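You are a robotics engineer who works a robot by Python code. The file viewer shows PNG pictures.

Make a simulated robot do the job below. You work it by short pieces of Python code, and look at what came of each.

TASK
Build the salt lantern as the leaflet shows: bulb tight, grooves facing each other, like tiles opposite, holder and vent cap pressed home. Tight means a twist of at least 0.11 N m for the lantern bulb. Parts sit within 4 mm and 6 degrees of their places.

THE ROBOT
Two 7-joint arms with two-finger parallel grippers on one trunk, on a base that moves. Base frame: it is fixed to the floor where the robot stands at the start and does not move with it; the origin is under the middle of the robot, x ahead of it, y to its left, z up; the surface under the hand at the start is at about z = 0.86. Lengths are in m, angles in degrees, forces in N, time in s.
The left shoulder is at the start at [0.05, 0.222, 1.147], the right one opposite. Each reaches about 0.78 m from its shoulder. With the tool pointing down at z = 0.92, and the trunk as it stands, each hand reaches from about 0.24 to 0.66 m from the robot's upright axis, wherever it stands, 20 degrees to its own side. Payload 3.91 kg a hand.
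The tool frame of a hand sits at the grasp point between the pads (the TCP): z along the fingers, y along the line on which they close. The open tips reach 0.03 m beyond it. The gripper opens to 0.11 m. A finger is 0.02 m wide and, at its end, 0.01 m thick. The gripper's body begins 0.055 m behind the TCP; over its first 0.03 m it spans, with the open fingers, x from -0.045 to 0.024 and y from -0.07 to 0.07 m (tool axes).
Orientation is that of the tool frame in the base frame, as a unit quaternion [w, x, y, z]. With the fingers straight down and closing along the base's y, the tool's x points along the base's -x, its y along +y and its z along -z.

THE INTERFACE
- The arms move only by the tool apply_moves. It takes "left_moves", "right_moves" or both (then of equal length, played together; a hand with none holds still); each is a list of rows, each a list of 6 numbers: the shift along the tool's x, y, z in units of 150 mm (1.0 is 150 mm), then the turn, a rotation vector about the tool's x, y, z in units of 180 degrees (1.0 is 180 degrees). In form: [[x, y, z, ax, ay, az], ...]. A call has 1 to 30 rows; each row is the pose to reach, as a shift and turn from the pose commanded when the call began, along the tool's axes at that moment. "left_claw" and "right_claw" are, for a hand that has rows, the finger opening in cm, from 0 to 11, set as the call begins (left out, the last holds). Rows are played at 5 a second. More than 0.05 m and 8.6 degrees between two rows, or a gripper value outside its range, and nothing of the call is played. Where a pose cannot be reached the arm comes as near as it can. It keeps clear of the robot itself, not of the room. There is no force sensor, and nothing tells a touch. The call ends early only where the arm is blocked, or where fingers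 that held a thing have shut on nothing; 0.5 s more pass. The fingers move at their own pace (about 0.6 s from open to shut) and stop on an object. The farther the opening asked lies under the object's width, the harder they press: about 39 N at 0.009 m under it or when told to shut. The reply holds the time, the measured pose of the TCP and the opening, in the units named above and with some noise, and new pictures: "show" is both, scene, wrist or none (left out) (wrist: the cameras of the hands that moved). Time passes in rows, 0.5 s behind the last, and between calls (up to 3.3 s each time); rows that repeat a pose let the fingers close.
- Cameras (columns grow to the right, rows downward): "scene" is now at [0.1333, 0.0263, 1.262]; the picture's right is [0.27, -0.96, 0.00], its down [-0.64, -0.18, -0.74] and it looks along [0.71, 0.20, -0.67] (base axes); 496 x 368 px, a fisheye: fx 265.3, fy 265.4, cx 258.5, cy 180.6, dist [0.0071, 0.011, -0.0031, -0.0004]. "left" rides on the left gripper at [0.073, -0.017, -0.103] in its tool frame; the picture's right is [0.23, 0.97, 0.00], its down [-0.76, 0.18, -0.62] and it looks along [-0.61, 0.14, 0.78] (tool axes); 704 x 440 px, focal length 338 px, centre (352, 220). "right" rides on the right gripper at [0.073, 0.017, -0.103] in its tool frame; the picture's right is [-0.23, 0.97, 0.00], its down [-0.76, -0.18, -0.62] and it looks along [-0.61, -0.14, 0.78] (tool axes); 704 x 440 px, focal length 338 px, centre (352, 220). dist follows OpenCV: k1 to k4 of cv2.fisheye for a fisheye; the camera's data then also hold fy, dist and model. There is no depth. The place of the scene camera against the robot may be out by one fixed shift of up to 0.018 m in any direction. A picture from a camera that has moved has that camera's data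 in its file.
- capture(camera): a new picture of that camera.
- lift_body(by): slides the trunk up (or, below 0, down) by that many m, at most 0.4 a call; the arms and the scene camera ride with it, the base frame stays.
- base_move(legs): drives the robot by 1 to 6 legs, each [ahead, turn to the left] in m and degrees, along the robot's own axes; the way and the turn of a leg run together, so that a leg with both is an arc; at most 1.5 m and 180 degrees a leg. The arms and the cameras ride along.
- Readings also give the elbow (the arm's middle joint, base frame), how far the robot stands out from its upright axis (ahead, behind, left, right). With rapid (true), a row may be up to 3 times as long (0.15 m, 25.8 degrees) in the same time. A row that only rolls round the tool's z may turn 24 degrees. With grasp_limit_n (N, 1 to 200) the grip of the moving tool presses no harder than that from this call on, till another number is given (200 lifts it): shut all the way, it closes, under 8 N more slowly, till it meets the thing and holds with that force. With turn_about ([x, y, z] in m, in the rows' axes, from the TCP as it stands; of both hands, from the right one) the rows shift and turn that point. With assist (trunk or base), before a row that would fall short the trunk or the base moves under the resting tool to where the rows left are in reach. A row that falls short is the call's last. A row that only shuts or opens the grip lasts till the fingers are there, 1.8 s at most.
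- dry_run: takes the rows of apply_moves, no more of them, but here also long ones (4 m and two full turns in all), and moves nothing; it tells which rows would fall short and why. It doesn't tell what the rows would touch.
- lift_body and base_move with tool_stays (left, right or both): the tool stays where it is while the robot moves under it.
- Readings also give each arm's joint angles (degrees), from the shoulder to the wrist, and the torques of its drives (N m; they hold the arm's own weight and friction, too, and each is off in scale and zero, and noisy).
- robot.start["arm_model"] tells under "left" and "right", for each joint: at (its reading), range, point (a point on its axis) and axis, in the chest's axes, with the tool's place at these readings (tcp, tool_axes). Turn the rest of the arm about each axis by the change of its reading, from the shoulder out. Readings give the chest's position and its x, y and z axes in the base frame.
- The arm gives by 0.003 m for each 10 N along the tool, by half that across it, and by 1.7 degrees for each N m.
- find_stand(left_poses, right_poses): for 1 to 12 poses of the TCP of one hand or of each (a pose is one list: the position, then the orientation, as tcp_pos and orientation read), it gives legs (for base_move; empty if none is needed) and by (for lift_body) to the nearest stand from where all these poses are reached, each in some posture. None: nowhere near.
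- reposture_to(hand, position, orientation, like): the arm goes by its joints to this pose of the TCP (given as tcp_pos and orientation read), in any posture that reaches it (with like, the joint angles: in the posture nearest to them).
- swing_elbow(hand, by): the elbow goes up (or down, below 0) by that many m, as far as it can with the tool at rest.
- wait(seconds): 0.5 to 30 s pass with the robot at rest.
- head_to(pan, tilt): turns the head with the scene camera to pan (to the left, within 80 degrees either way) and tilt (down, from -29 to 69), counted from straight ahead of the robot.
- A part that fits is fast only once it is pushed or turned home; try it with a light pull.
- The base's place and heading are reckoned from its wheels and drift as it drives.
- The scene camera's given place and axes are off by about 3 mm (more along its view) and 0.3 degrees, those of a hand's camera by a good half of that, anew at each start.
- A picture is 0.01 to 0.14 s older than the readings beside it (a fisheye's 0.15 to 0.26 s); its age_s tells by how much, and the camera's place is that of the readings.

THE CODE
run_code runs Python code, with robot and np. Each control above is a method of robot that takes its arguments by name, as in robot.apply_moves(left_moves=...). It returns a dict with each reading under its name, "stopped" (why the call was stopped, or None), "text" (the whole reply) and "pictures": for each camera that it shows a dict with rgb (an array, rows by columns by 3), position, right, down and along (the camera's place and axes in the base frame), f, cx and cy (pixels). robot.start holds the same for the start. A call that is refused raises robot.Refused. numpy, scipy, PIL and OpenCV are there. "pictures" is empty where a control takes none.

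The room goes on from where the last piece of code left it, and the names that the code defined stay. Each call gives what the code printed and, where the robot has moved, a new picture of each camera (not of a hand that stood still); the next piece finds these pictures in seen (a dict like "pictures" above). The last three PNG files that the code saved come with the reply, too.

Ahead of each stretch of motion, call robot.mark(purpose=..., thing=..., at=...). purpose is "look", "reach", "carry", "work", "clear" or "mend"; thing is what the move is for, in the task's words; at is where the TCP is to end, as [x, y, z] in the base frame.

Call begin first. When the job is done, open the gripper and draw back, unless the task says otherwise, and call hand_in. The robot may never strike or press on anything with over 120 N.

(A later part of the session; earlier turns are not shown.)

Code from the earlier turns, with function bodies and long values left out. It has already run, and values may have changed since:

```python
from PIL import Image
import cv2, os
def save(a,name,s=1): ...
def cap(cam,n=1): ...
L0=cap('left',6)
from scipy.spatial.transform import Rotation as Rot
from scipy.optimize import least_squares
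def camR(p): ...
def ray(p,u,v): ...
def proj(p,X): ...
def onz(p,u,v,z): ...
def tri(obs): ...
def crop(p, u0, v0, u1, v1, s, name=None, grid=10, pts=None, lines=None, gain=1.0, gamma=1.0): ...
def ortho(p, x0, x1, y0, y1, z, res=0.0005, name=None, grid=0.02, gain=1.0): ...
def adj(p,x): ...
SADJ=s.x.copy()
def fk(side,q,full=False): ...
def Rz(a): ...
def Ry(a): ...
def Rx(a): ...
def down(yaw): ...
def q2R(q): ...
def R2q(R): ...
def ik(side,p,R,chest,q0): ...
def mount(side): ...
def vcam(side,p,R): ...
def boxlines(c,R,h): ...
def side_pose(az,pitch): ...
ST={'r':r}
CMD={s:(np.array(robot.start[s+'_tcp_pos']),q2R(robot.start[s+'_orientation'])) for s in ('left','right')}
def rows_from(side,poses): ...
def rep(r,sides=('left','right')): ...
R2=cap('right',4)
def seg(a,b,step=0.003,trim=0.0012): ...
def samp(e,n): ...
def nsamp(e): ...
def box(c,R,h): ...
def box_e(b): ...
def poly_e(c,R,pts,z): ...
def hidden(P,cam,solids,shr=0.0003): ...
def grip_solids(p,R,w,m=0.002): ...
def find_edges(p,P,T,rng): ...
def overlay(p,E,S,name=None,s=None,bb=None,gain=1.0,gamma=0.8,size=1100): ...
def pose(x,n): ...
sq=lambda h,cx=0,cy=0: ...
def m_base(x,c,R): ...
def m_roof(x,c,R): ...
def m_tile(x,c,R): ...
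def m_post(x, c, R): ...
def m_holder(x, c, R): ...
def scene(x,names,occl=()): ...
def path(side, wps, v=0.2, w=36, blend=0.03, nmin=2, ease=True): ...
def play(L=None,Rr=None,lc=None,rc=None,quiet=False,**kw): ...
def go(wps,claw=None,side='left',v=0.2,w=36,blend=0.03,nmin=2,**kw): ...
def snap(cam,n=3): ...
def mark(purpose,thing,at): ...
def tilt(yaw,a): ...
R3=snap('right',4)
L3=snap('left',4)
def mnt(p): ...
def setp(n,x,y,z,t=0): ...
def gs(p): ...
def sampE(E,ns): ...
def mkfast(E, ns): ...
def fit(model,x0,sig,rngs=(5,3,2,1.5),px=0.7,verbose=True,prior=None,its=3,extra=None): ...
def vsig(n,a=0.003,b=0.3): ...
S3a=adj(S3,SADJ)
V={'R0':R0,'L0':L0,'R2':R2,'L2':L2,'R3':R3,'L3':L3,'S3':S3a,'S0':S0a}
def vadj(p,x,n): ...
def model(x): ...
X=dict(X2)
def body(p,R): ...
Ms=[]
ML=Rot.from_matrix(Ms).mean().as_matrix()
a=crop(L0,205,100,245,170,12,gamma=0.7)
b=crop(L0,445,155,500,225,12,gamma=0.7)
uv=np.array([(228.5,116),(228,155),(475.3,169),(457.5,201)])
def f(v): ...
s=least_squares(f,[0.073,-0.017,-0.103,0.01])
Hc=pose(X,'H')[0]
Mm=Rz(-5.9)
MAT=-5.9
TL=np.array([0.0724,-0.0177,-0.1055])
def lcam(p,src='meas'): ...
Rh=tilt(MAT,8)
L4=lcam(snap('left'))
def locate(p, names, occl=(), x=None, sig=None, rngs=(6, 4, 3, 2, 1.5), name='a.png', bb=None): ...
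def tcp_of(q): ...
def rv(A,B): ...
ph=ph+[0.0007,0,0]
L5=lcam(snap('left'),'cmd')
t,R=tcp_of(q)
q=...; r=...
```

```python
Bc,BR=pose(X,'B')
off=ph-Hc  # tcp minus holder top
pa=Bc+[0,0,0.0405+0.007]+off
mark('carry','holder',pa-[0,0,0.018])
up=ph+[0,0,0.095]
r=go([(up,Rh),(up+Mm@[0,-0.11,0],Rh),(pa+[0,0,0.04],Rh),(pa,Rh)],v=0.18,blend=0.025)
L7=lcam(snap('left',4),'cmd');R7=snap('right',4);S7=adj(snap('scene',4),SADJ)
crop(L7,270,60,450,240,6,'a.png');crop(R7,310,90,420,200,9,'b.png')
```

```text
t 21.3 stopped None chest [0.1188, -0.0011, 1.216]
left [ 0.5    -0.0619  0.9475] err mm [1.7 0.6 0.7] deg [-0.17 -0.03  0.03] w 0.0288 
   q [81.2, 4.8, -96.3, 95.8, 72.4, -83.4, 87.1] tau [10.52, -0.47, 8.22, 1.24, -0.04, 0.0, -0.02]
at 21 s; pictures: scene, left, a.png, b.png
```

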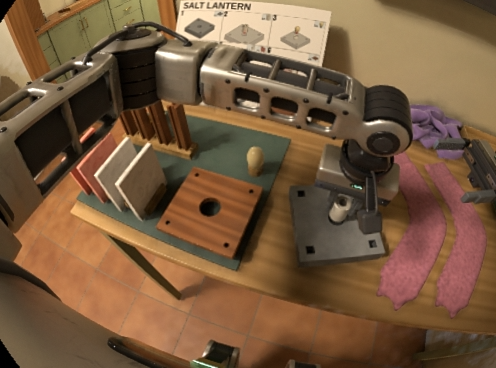

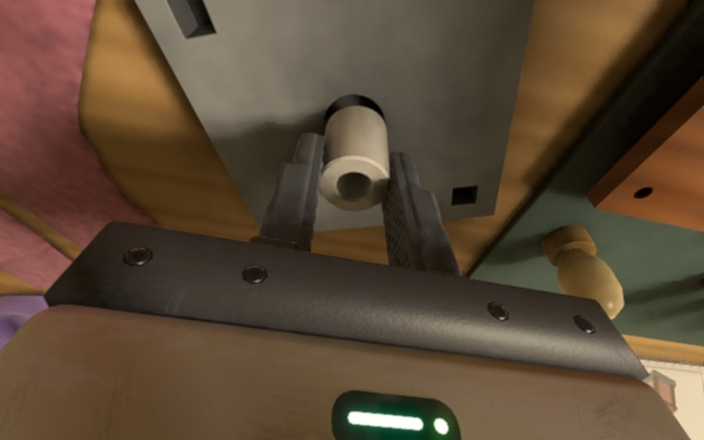

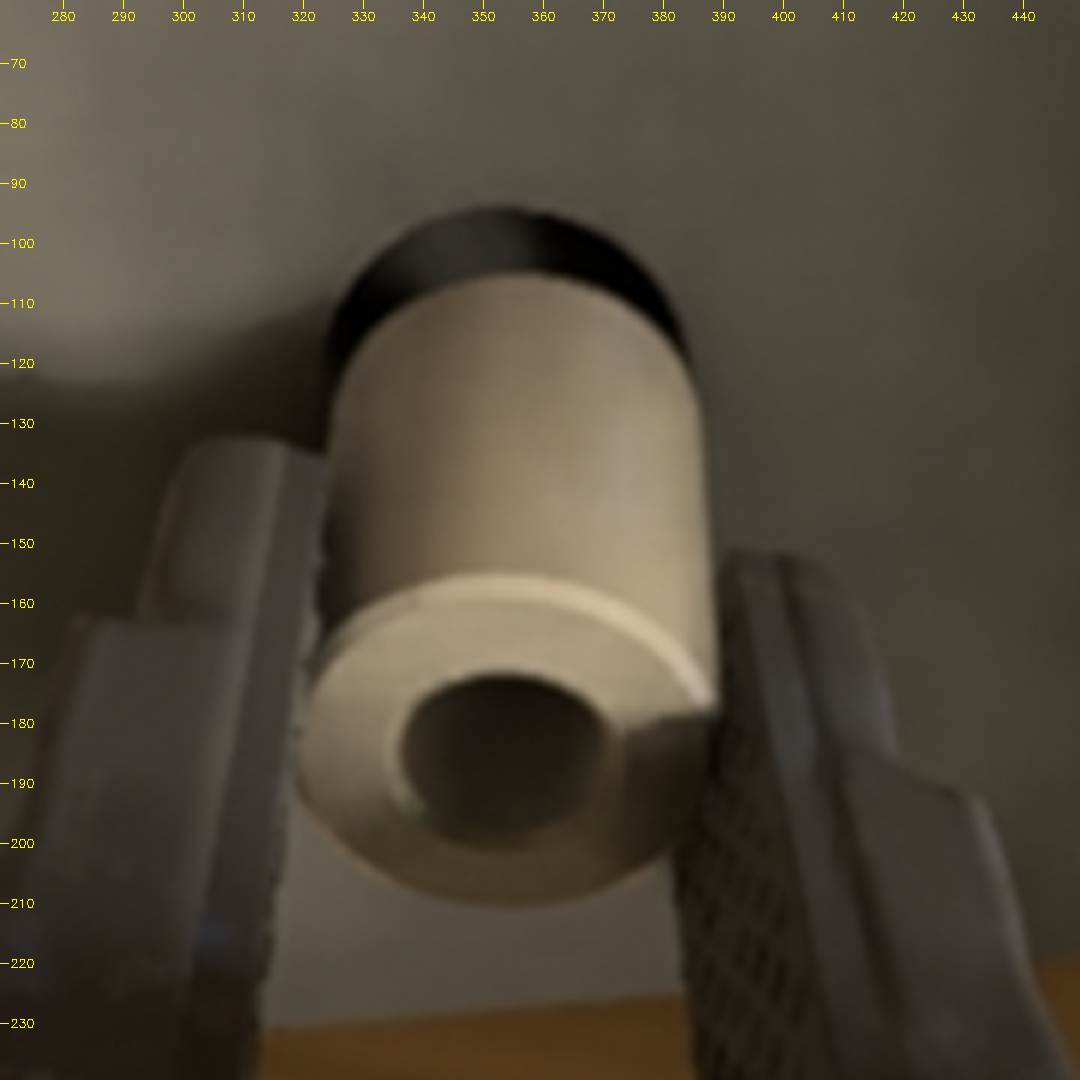

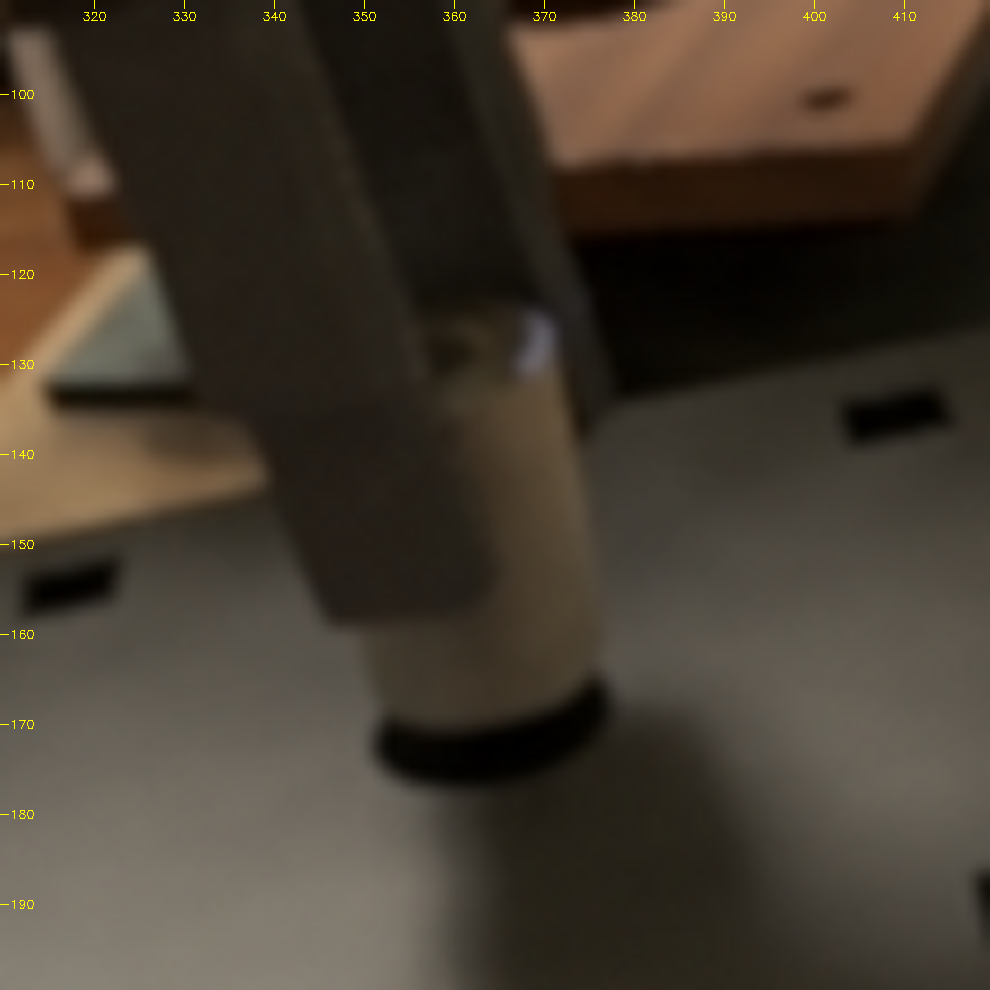

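```python
def cyl_e(c0,c1,r,cam,top=True,bot=True):
    # c0 bottom centre, c1 top centre: silhouette lines and rims
    ax=(c1-c0)/np.linalg.norm(c1-c0);d=cam-c0;d=d-ax*(d@ax);D=np.linalg.norm(d);d/=D;n=np.cross(ax,d);R=np.stack([d,n,ax],1)
    cs=r/D;sn=np.sqrt(1-cs*cs);E=[seg(c0+r*(cs*d+s*sn*n),c1+r*(cs*d+s*sn*n)) for s in (-1,1)]
    if top:E.append(('c',c1,R,r))
    if bot:E.append(('c',c0,R,r))
    h=np.linalg.norm(c1-c0)/2
    return E,[box((c0+c1)/2,R@Rz(a),[r*0.965,r*0.25,h]) for a in range(0,180,30)]
RC=vadj(R3,X,'R3');SC=vadj(S3a,X,'S3')
def like(p,ref):
    q=dict(p)
    for k in ('position','right','down','along'):q[k]=ref[k]
    return q
VV={'L':L7,'R':like(R7,RC),'S':like(S7,SC)};G={k:grip_solids(*CMD['left'],0.029,0.001)+grip_solids(*CMD['right'],0.11) for k in VV}
def model(x):
    E,S=scene(x,['B','R']);c,R=pose(x,'H');out=[]
    for k,p in VV.items():
        q=vadj(p,x,k);e,s=cyl_e(c-R[:,2]*x['hH'],c,x['hR'],q['position'])
        out.append((q,E+e,S+s+G[k]))
    return out
x=dict(X);x.update(Hx=Bc[0],Hy=Bc[1],Hz=Bc[2]+0.0475,hH=0.039)
sig={'Hx':.003,'Hy':.003,'Hz':.003,'Ha':1,'Hb':1,'hH':0.002,'hR':0.001,'bR':0.001,'sW':0.001,'bW':0.001,**vsig('L',0.002,0.2),**vsig('R',0.001,0.1),**vsig('S',0.001,0.1)}
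x=fit(model,x,sig,rngs=(6,4,3,2,1.5))
for (q,E,S),n in zip(model(x),'ab'): overlay(q,E,S,n+'.png',bb=[150,0,560,260] if n=='a' else [280,100,460,240])
t,R=tcp_of(vadj(L7,x,'L'));print('tcp by vision - cmd',(t-CMD['left'][0])*1000,rv(R,CMD['left'][1]))
c,R=pose(x,'H');print('bottom - socket',(c-R[:,2]*x['hH']-Bc)*1000)
```

```text
n [188, 347, 375] median px 0.21
Hx=0.5020(0.0002)  Hy=-0.0614(0.0002)  Hz=0.9340(0.0002)  Ha=-0.1769(0.2402)  Hb=0.4854(0.2908)  hH=0.0386(0.0003)  hR=0.0150(0.0001)  bR=0.0150(0.0001)  sW=0.0140(0.0002)  bW=0.1555(0.0002)
tcp by vision - cmd [0.5457 1.2345 0.1274] [-0.1164 -0.0101 -0.0632]
bottom - socket [1.1731 1.2831 7.9473]
at 21 s; pictures: a.png, b.png
```

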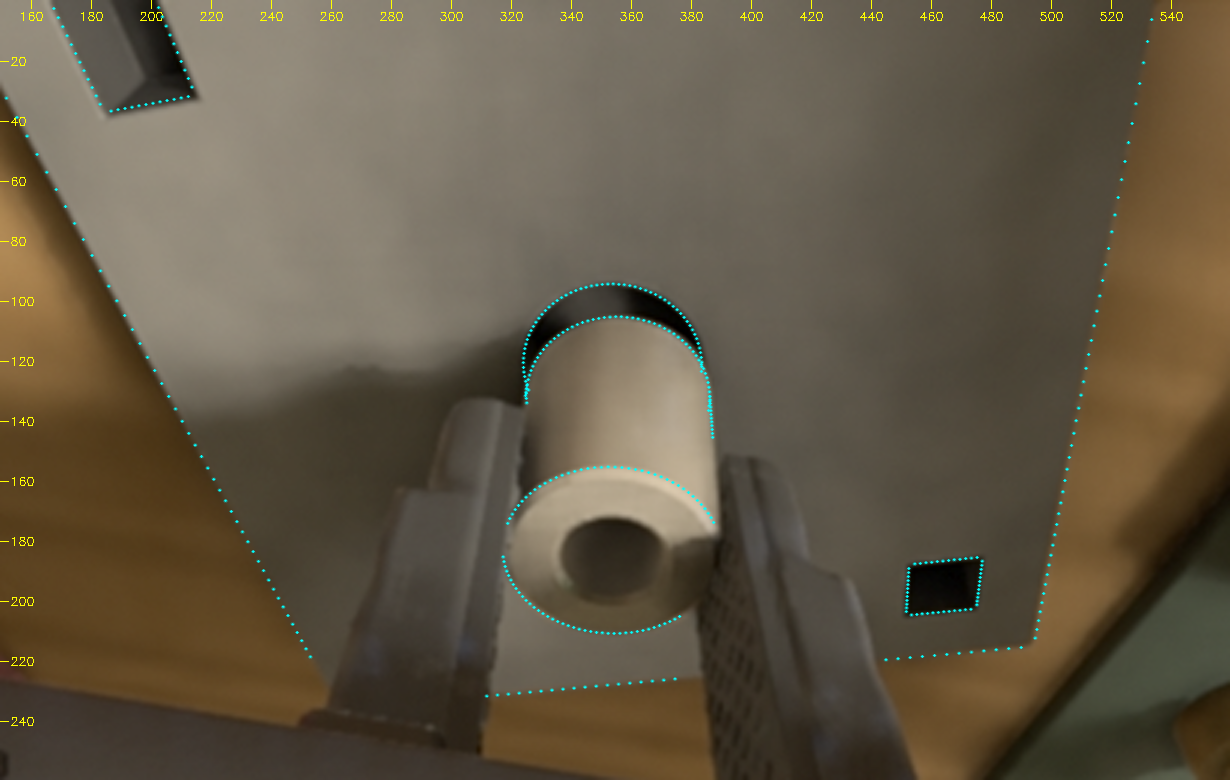

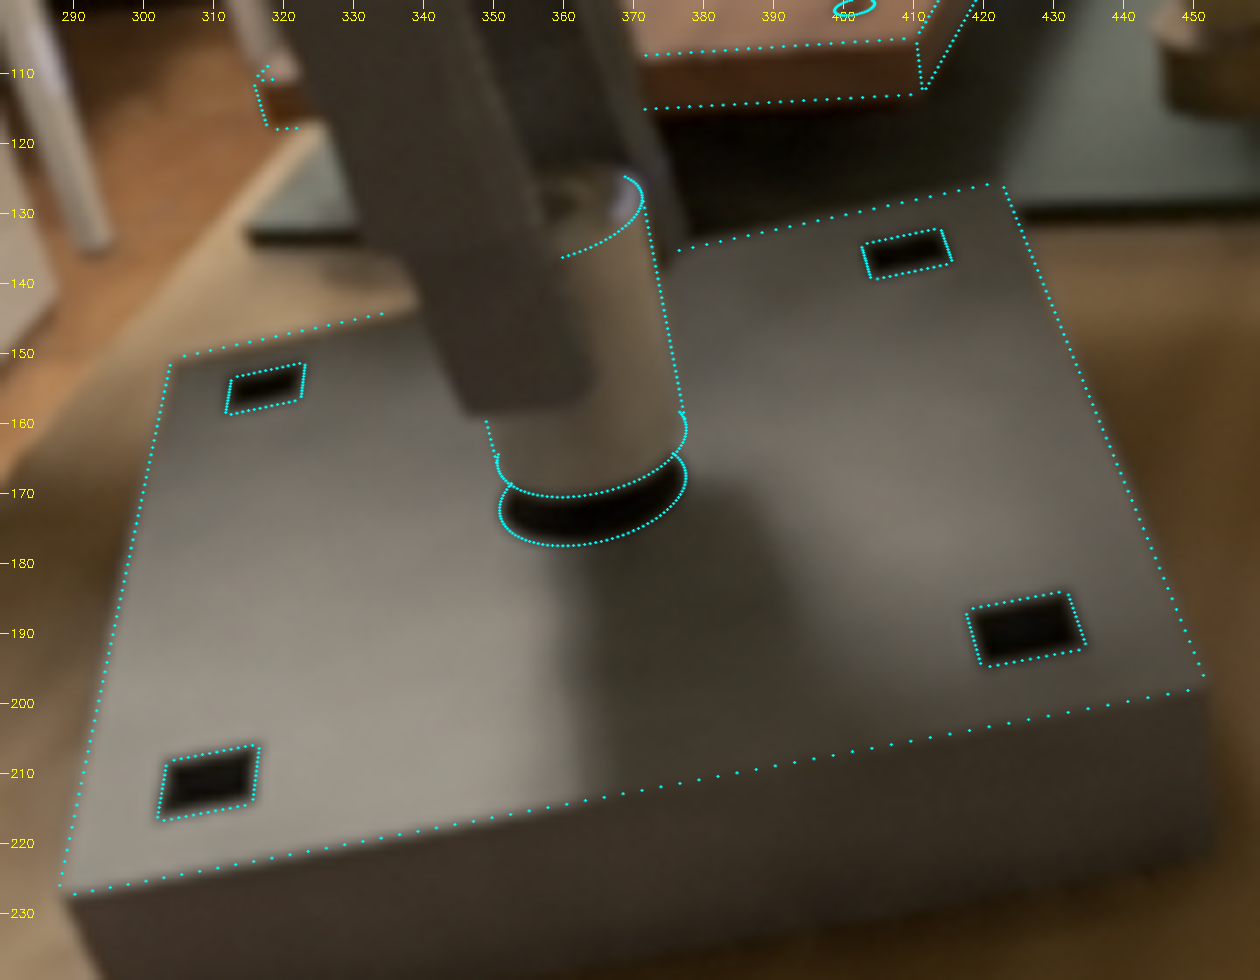

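```python
XH=dict(x)
def circ(c,r,R=np.eye(3),n=60):
    a=np.linspace(0,2*np.pi,n);return c+r*(np.cos(a)[:,None]*R[:,0]+np.sin(a)[:,None]*R[:,1])
ims=[]
for k,bb in (('L2',[0,10,60,70]),('L0',[0,145,60,205]),('R0',[302,110,362,170])):
    q=vadj(V[k],X,k)
    ims.append(np.vstack([crop(q,*bb,8,gain=2.0),overlay(q,[('c',Bc-[0,0,d],np.eye(3),0.015) for d in (0.008,0.012,0.016)],[],s=8,bb=bb,gain=2,gamma=1)]))
Image.fromarray(np.hstack(ims)).save('a.png')
q=vadj(L7,x,'L');sB=Bc+BR@[-X['sp']/2,-X['sp']/2,0]
overlay(q,sum([poly_e(sB,BR,sq(0.007),-d) for d in (0,0.012,0.016,0.02)],[]),[],'b.png',bb=[160,0,230,50],gain=1.8)
```

```text
at 21 s; pictures: a.png, b.png
```

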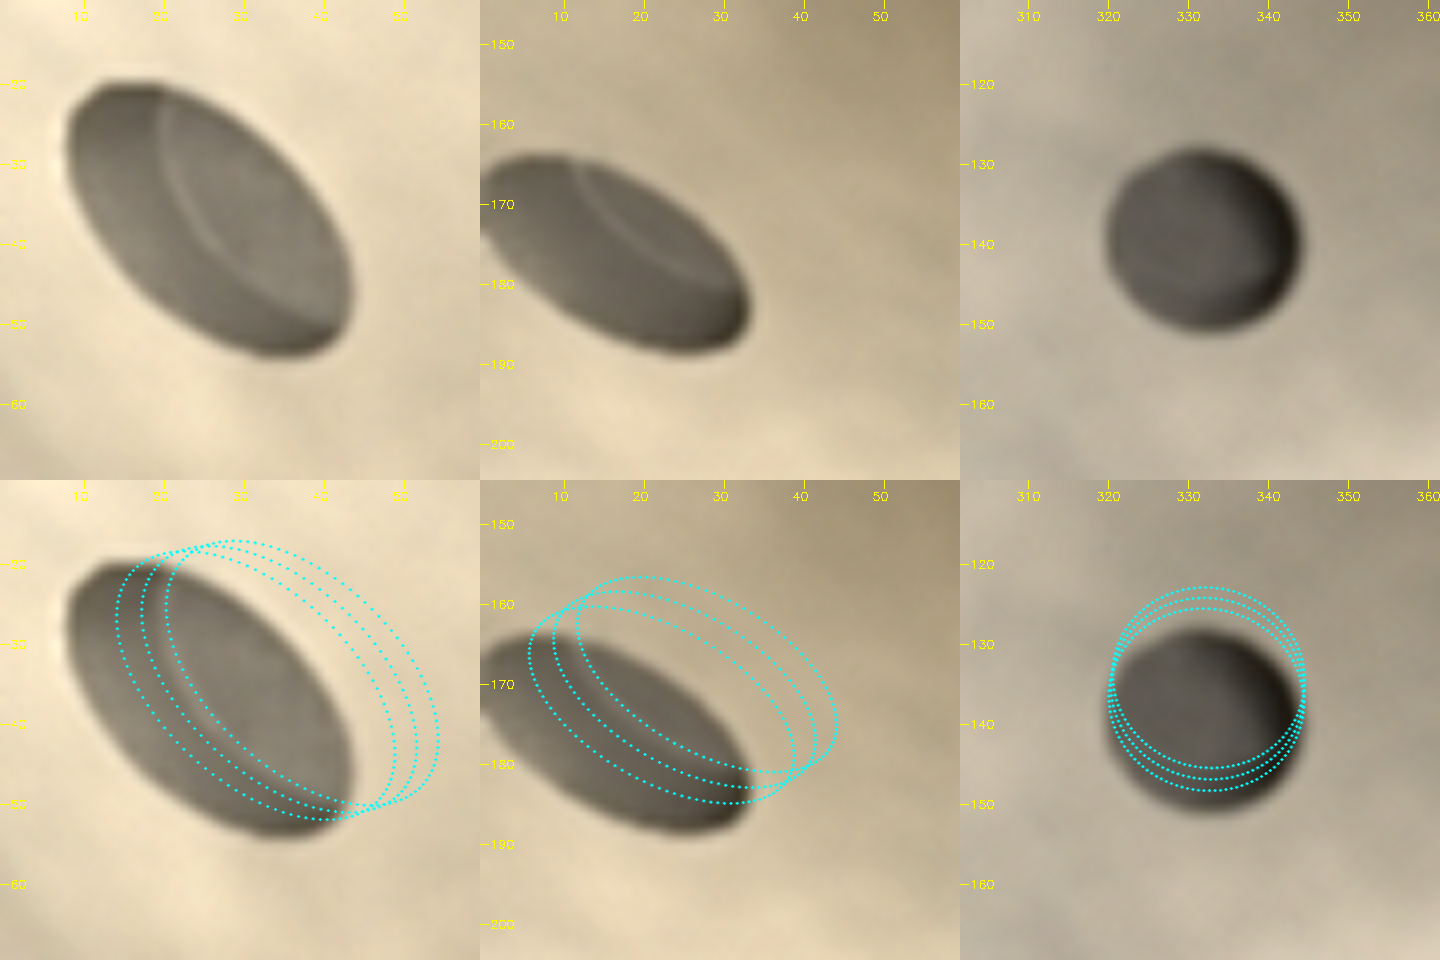

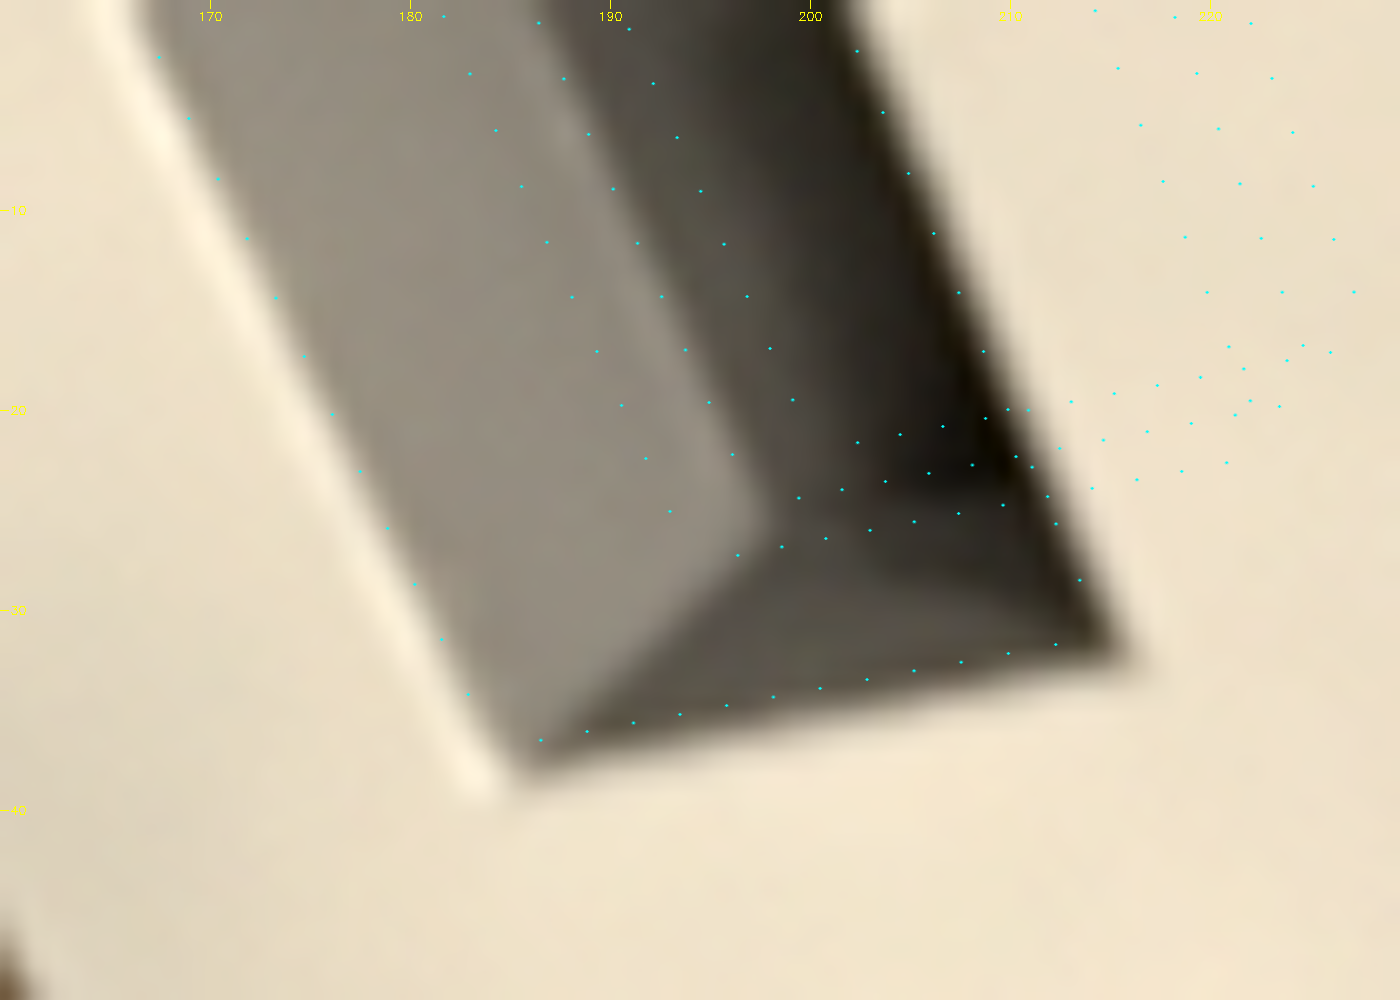

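```python
def wrench(r,r0,side='left'):
    q=np.array(r[side+'_joint angles']);p,R=fk(side,q);J=[]
    for i in range(7):
        d=np.zeros(7);d[i]=0.01;p2,R2_=fk(side,q+d);J.append(np.r_[p2-p,Rot.from_matrix(R2_@R.T).as_rotvec()]/np.radians(0.01))
    J=np.array(J);dt=np.array(r[side+'_joint torques'])-np.array(r0[side+'_joint torques']);w=1/np.array([.6,.9,.3,.4,.06,.06,.06])
    A=np.vstack([J*w[:,None],np.diag([.03,.03,.02,3,3,3])])
    return np.linalg.lstsq(A,np.r_[dt*w,np.zeros(6)],rcond=None)[0].round(2)
rfree=ST['r']
pb=pa+[-0.0012,-0.0013,0]
mark('work','holder',pb-[0,0,0.023])
r=go([(pb-[0,0,0.003],Rh),(pb-[0,0,0.023],Rh)],v=0.02,blend=0.001)
print('force',wrench(r,rfree))
def holder_check(z0,names='ab'):
    VV={'L':lcam(snap('left'),'meas'),'R':like(snap('right'),RC),'S':like(snap('scene'),SC)};G=grip_solids(*VV['L']['meas']['left'],ST['r']['left_grip_width'],0.001)+grip_solids(*CMD['right'],0.11)
    def model(x):
        E,S=scene(x,['B','R']);c,R=pose(x,'H');out=[]
        for k,p in VV.items():
            q=vadj(p,x,k);e,s=cyl_e(c-R[:,2]*0.021,c,x['hR'],q['position'],bot=False)
            out.append((q,E+e+[('c',c,R,0.0069)],S+s+G))
        return out
    x=dict(X);x.update(Hx=Bc[0],Hy=Bc[1],Hz=z0,sW=0.014,bW=0.1556)
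    sig={'Hx':.002,'Hy':.002,'Hz':.004,'Ha':1,'Hb':1,'Bx':.001,'By':.001,'Bt':0.5,**vsig('L',0.002,0.3),**vsig('R',0.0007,0.1),**vsig('S',0.0007,0.1)}
    x=fit(model,x,sig,rngs=(6,4,3,2,1.5))
    for (q,E,S),n in zip(model(x),names): overlay(q,E,S,n+'.png',bb=[230,70,530,260] if n=='a' else [280,100,460,240],size=700)
    t,R=tcp_of(vadj(VV['L'],x,'L'));print('tcp by vision - cmd',(t-CMD['left'][0])*1000,rv(R,CMD['left'][1]),'holder top over base %.1f'%((x['Hz']-Bc[2])*1000),'tcp over holder %.1f'%((t[2]-x['Hz'])*1000))
    return x
x=holder_check(r['left_tcp_pos'][2]-0.0128)
```

```text
t 23.2 stopped None chest [0.1173, -0.0004, 1.216]
left [ 0.4992 -0.0644  0.9277] err mm [ 2.1 -0.6  3.9] deg [-0.07 -0.27  0.15] w 0.0288 
   q [79.1, 4.3, -97.8, 94.6, 70.1, -81.9, 87.2] tau [6.99, -3.0, 4.01, 0.97, 0.23, 0.48, -0.05]
force [ -0.82  -4.04 -14.55   0.27  -0.25   0.  ]
n [188, 306, 382] median px 0.22
Hx=0.5008(0.0003)  Hy=-0.0630(0.0003)  Hz=0.9158(0.0003)  Ha=-0.1474(0.6817)  Hb=0.4423(0.4721)  Bx=0.5007(0.0002)  By=-0.0631(0.0002)  Bt=16.6823(0.0879)
tcp by vision - cmd [0.8758 1.0306 4.4847] [-0.1421 -0.2497  0.0628] holder top over base 28.3 tcp over holder 12.5
at 23 s; pictures: scene, left, a.png, b.png
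```

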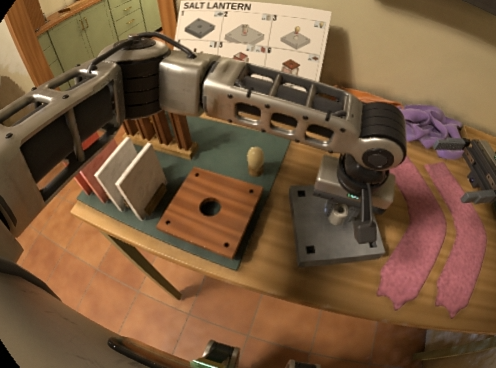

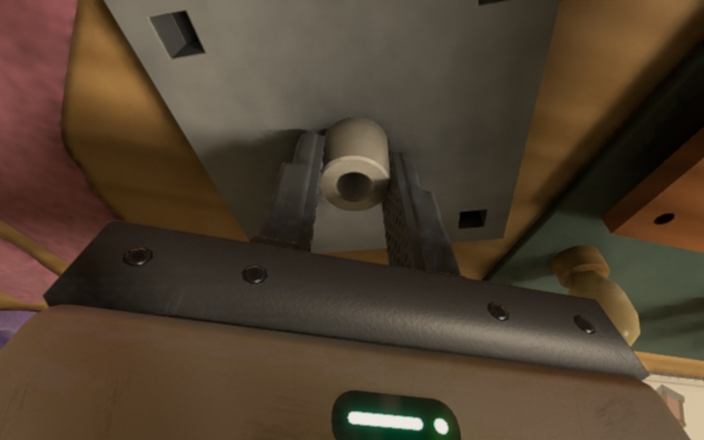

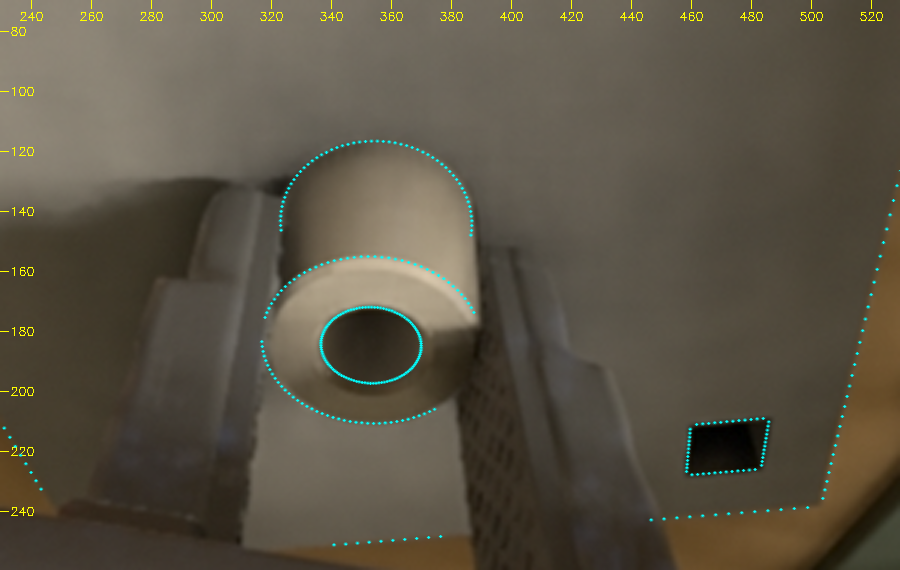

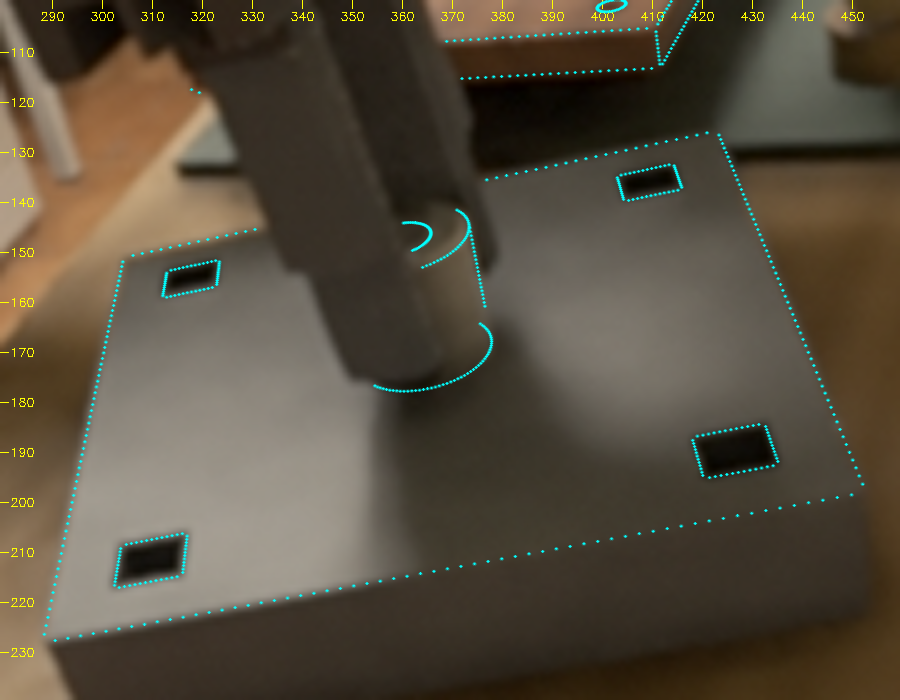

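```python
r=go([(pb-[0,0,0.031],Rh)],v=0.02)
print('force',wrench(r,rfree))
x=holder_check(r['left_tcp_pos'][2]-0.0125)
```

```text
t 24.3 stopped None chest [0.1168, -0.0004, 1.2161]
left [ 0.4984 -0.0628  0.924 ] err mm [1.3 1.  8.2] deg [-0.19 -0.37  0.14] w 0.0288 
   q [78.6, 4.3, -98.0, 94.3, 69.5, -81.5, 87.1] tau [4.2, -2.2, 0.34, 0.51, 0.38, 0.34, -0.13]
force [ -0.79  -3.27 -25.45   0.25  -0.39  -0.08]
n [176, 299, 368] median px 0.22
Hx=0.5005(0.0003)  Hy=-0.0630(0.0003)  Hz=0.9121(0.0003)  Ha=-0.4766(0.6557)  Hb=0.2062(0.4804)  Bx=0.5008(0.0002)  By=-0.0631(0.0002)  Bt=16.6590(0.0877)
tcp by vision - cmd [0.854  1.047  8.3383] [-0.2686 -0.3262  0.025 ] holder top over base 24.6 tcp over holder 12.1
at 24 s; pictures: scene, left, a.png, b.png
```

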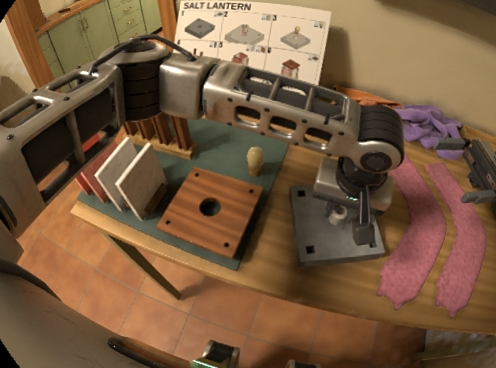

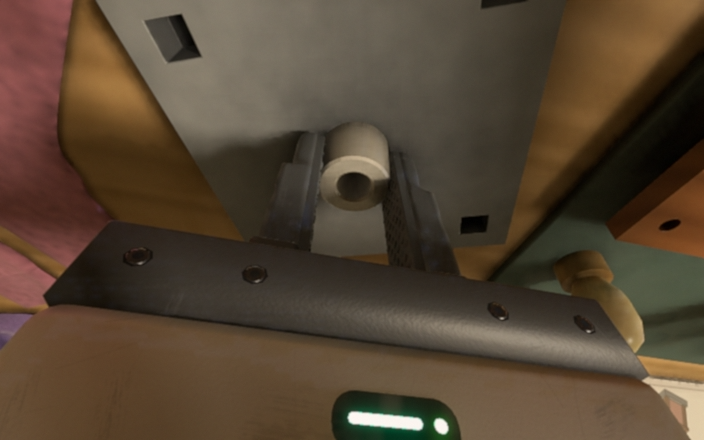

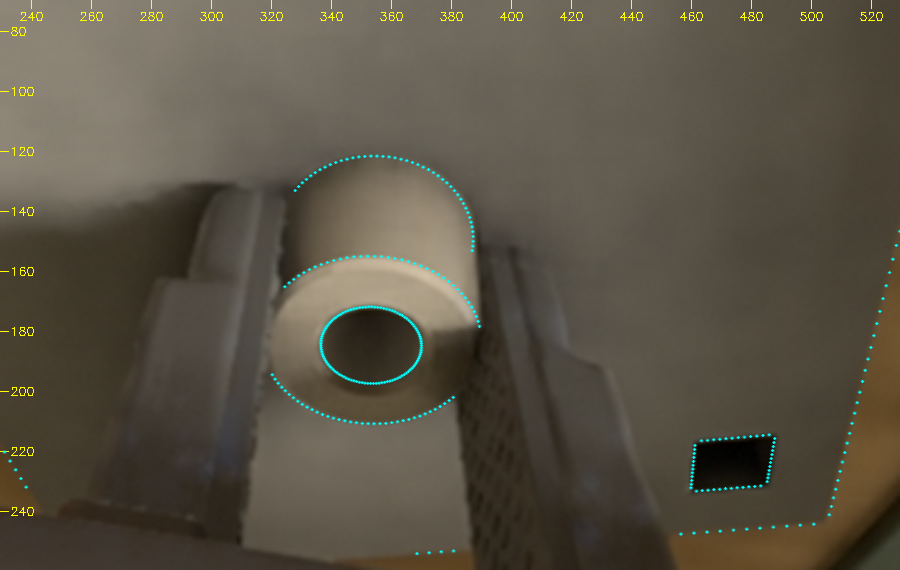

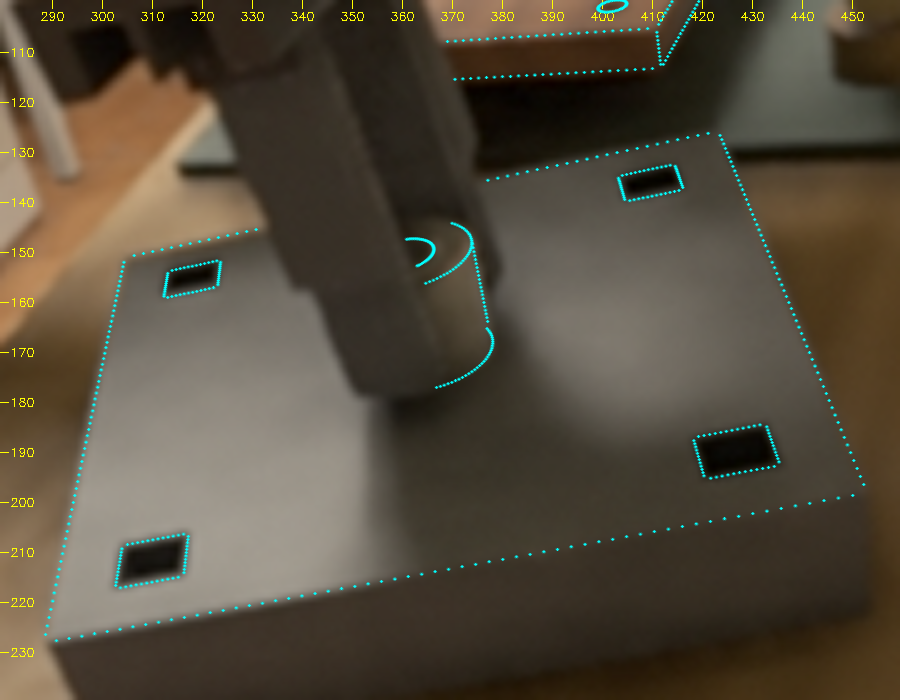

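```python
r=go([(pb-[0,0,0.0355],Rh)],v=0.02)
print('force',wrench(r,rfree))
x=holder_check(r['left_tcp_pos'][2]-0.012,'a')
```

```text
t 25.1 stopped None chest [0.1168, -0.0001, 1.2167]
left [ 0.4983 -0.063   0.9239] err mm [ 1.2  0.8 12.6] deg [ 0.04 -0.39  0.16] w 0.0288 
   q [78.5, 4.1, -98.0, 94.0, 69.5, -81.6, 87.0] tau [2.1, -2.77, -2.08, -0.11, 0.28, 0.92, -0.03]
force [  0.33  -6.52 -35.46   0.25  -0.54   0.01]
n [175, 295, 364] median px 0.23
Hx=0.5006(0.0003)  Hy=-0.0632(0.0003)  Hz=0.9118(0.0003)  Ha=-0.4153(0.6533)  Hb=0.1094(0.4733)  Bx=0.5007(0.0002)  By=-0.0631(0.0002)  Bt=16.6693(0.0891)
tcp by vision - cmd [ 0.792   0.7842 12.7374] [-0.0628 -0.3565  0.0957] holder top over base 24.3 tcp over holder 12.2
at 25 s; pictures: scene, a.png
```

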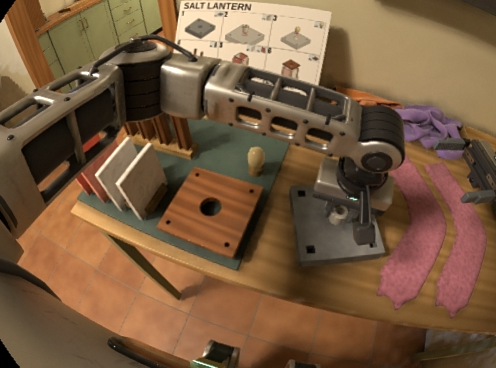

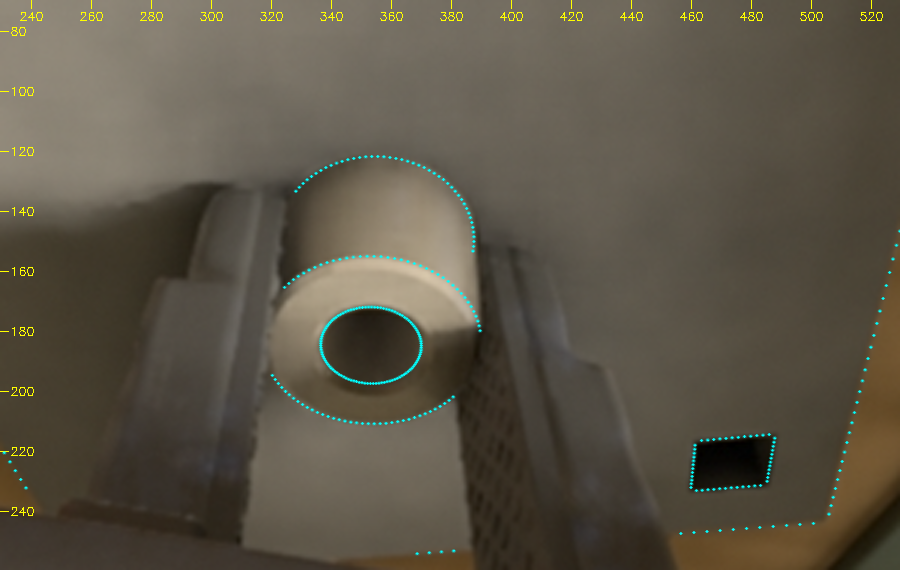

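```python
r=go([(pb-[0,0,0.0206],Rh)],v=0.03)
print('force',wrench(r,rfree))
x=holder_check(r['left_tcp_pos'][2]-0.012,'')
def ell_e(c,a,b,cam,R=np.eye(3)):
    D=R@np.diag([a,a,b]);o=np.linalg.solve(D,cam-c);L=np.linalg.norm(o);d=o/L
    n1=np.cross(d,[0,0,1.]);n1/=np.linalg.norm(n1);n2=np.cross(d,n1);rr=np.sqrt(1-1/L**2)
    return [('c',c+D@(d/L),np.stack([D@n1,D@n2,d],1)/a,rr*a)]
BV={'L3':vadj(L3,X,'L3'),'R2':vadj(R2,X,'R2'),'R3':RC,'L7':vadj(L7,XH,'L'),'S3':SC}
def model(x):
    c=pose(x,'U')[0];return [(p,ell_e(c,x['ua'],x['ub'],p['position']),gs(p)) for p in BV.values()]
xb=fit(model,dict(Ux=0.6,Uy=0.113,Uz=0.904,ua=0.016,ub=0.026),dict(Ux=.005,Uy=.005,Uz=.005,ua=.003,ub=.005),rngs=(8,6,4,3,2))
ims=[overlay(q,E,S,size=480) for q,E,S in model(xb)[:4]]
ims=[cv2.resize(i,(int(i.shape[1]*480/i.shape[0]),480)) for i in ims];Image.fromarray(np.hstack(ims[:2])).save('a.png');Image.fromarray(np.hstack(ims[2:])).save('b.png')
```

```text
t 26.3 stopped None chest [0.1198, 0.0003, 1.2168]
left [ 0.4986 -0.0631  0.924 ] err mm [ 1.5  0.7 -2.2] deg [ 0.05 -0.04  0.16] w 0.0288 
   q [78.6, 4.1, -97.8, 94.2, 69.8, -82.0, 87.1] tau [11.1, -3.82, 10.62, 1.79, 0.14, 0.36, -0.11]
force [-1.21 -3.65  5.9   0.35  0.14 -0.03]
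n [175, 298, 367] median px 0.22
Hx=0.5004(0.0003)  Hy=-0.0634(0.0003)  Hz=0.9122(0.0002)  Ha=-0.4288(0.6644)  Hb=0.3874(0.4874)  Bx=0.5006(0.0002)  By=-0.0632(0.0002)  Bt=16.6460(0.0878)
tcp by vision - cmd [ 0.9324  0.5705 -1.9957] [ 0.1033 -0.0126  0.0702] holder top over base 24.7 tcp over holder 12.0
n [36, 36, 36, 18, 33] median px 0.28
Ux=0.5894(0.0001)  Uy=0.1117(0.0001)  Uz=0.9066(0.0002)  ua=0.0171(0.0001)  ub=0.0275(0.0003)
at 26 s; pictures: scene, right, a.png, b.png
```

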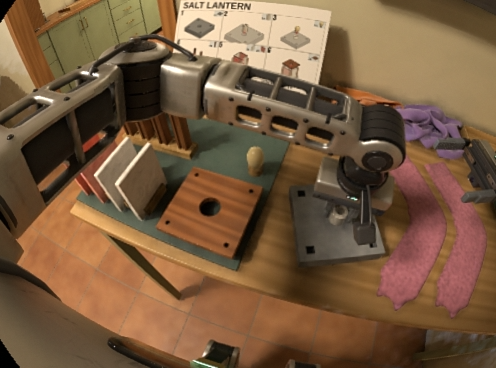

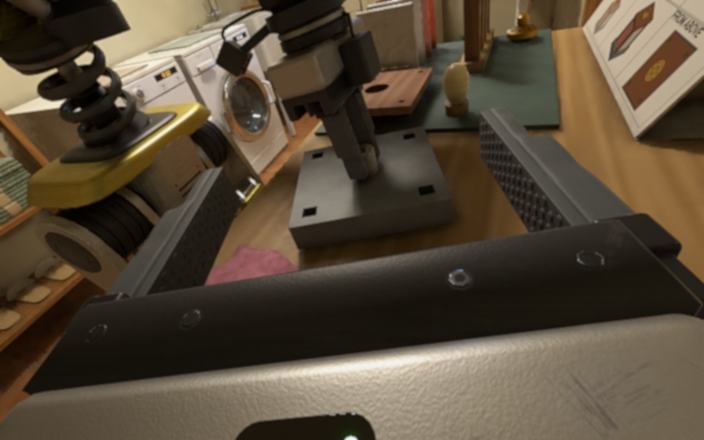

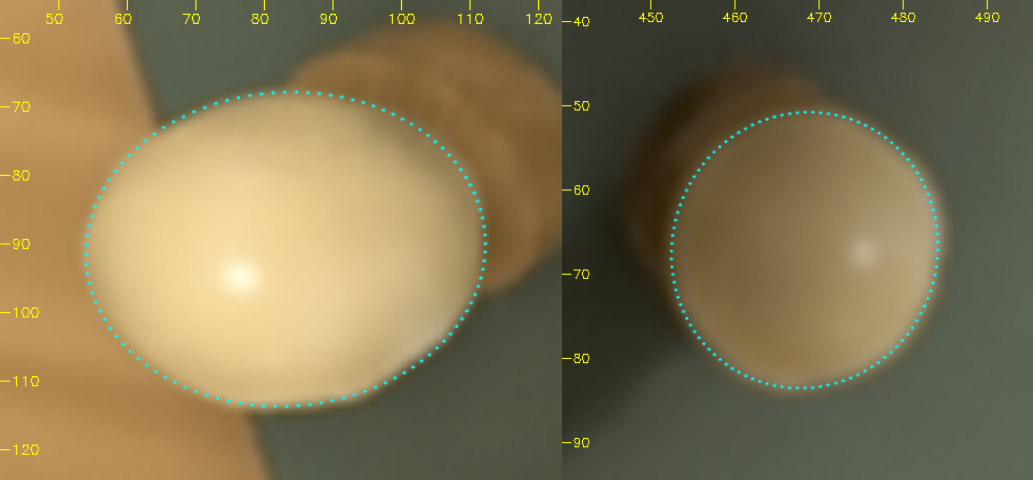

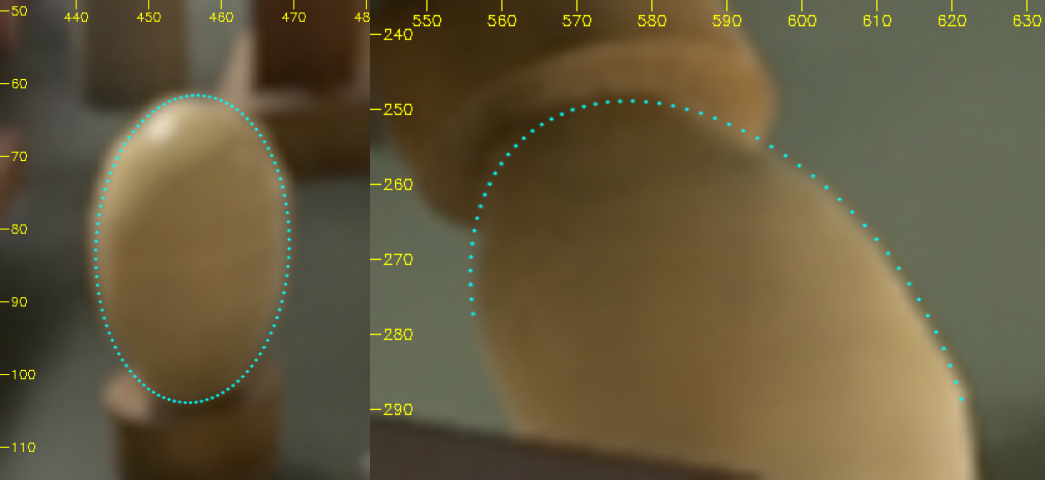

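```python
X.update(sW=0.014,bW=0.1556,Bx=0.5007,By=-0.0631,Bt=16.66,Hx=0.5006,Hy=-0.0632,Hz=0.9121,Ha=0,Hb=0,hH=0.0246)
Bc,BR=pose(X,'B')
mark('clear','holder',pb+[0,0,0.02])
r=play(L=[(pb-[0,0,0.0225],Rh)],lc=6,quiet=True)
Ru=down(64);pu=np.array([0.5894,0.1117,0.927])-[0.0002,0.0005,0]
mark('reach','bulb',pu)
r=go([(pb+[0,0,0.03],tilt(2,6)),(pu+[0,0,0.065],Ru),(pu,Ru)],v=0.15,w=40,blend=0.02)
L8=lcam(snap('left'),'cmd')
overlay(L8,ell_e(pose(xb,'U')[0],xb['ua'],xb['ub'],L8['position'])+scene(X,['R','P0','T0'])[0],[],'a.png',bb=[100,0,704,300])
```

```text
t 30.3 stopped None chest [0.1194, 0.0002, 1.2165]
left [0.5899 0.1098 0.9244] err mm [ 0.7 -1.4 -2.6] deg [ 0.06 -0.1  -0.3 ] w 0.0598 
   q [75.8, 29.0, -88.9, 88.2, 77.8, -84.0, 123.6] tau [11.59, 0.3, 7.91, 1.36, 0.07, -0.02, -0.02]
at 30 s; pictures: scene, left, a.png
```

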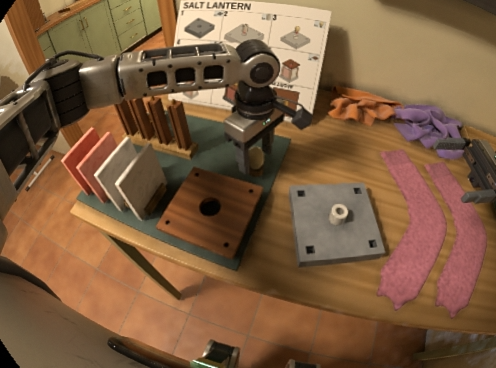

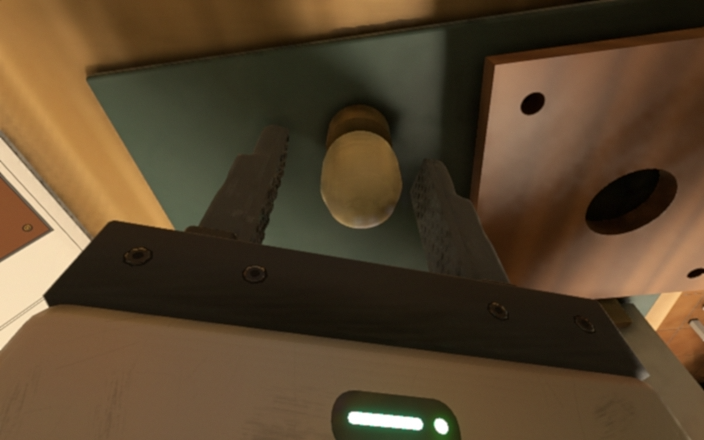

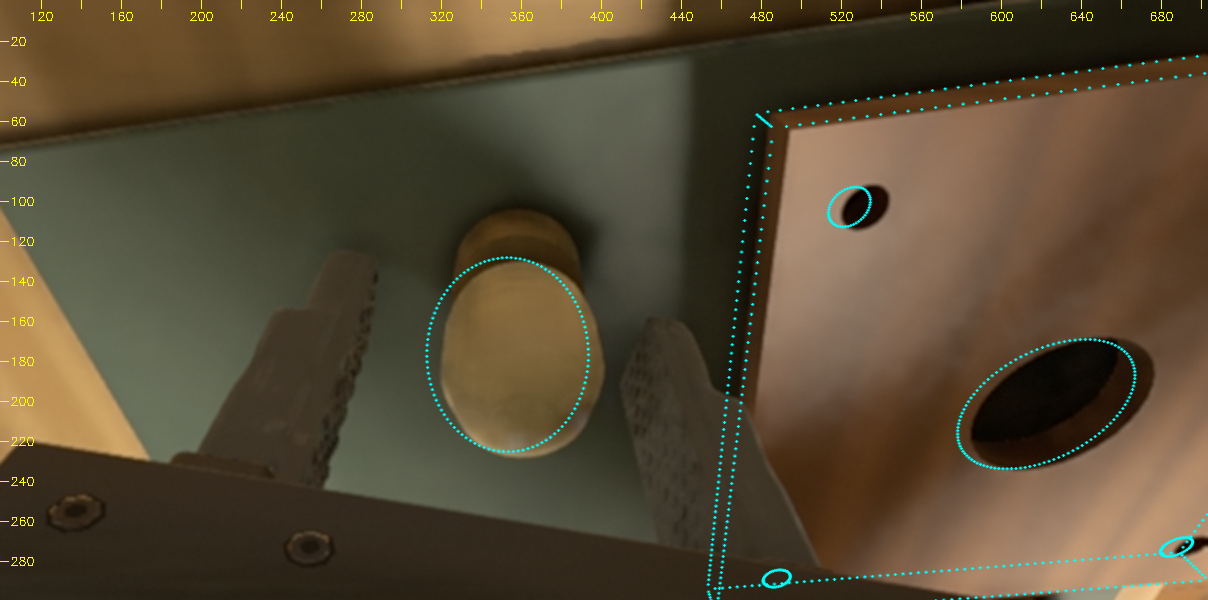

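```python
q=locate(L8,['R'],rngs=(12,10,6,4,3,2,1.5),sig=vsig('c',0.003,0.15),name=None)
t,R=tcp_of(q);print('tcp by vision - cmd',(t-CMD['left'][0])*1000,rv(R,CMD['left'][1]))
R8=like(snap('right'),RC);S8=like(snap('scene'),SC)
qR=locate(R8,['R','B'],['H'],name=None,sig=vsig('c',0.001,0.1));qS=locate(S8,['R','B','T0','T1','T2','T3'],['H'],name=None,sig=vsig('c',0.001,0.1))
E=sum([box_e(b) for b in grip_solids(t,R,0.06,0)[1::2]],[])
overlay(qR,E,[],'b.png');overlay(qS,E,[],'c.png')
def model(x):
    c=pose(x,'U')[0];return [(q,ell_e(c,x['ua'],x['ub'],q['position']),[])]
xb2=fit(model,xb,dict(Ux=.003,Uy=.003,Uz=.0003,ua=.001,ub=.001),rngs=(8,6,4,3,2))
print('bulb in tool',R.T@(pose(xb2,'U')[0]-t)*1000)
overlay(*model(xb2)[0],'a.png',size=700)
print(L8['given'][0]-q['position'])
```

```text
cam corr mm/deg [ 2.715  -0.6882 -1.142  -0.0747 -0.0755  0.192 ]
tcp by vision - cmd [ 2.8884 -0.5849 -1.0444] [ 0.086   0.0423 -0.1974]
cam corr mm/deg [-0.2284  0.2246 -0.4013  0.0112  0.0427 -0.02  ]
cam corr mm/deg [-0.1478 -0.0991 -0.8248 -0.0238 -0.0744 -0.1287]
n [36] median px 0.41
Ux=0.5896(0.0001)  Uy=0.1124(0.0002)  Uz=0.9066(0.0003)  ua=0.0173(0.0001)  ub=0.0278(0.0003)
bulb in tool [-0.4774  3.0271 19.3285]
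[ 0.0003  0.0013 -0.0038]
at 30 s; pictures: b.png, c.png, a.png
```

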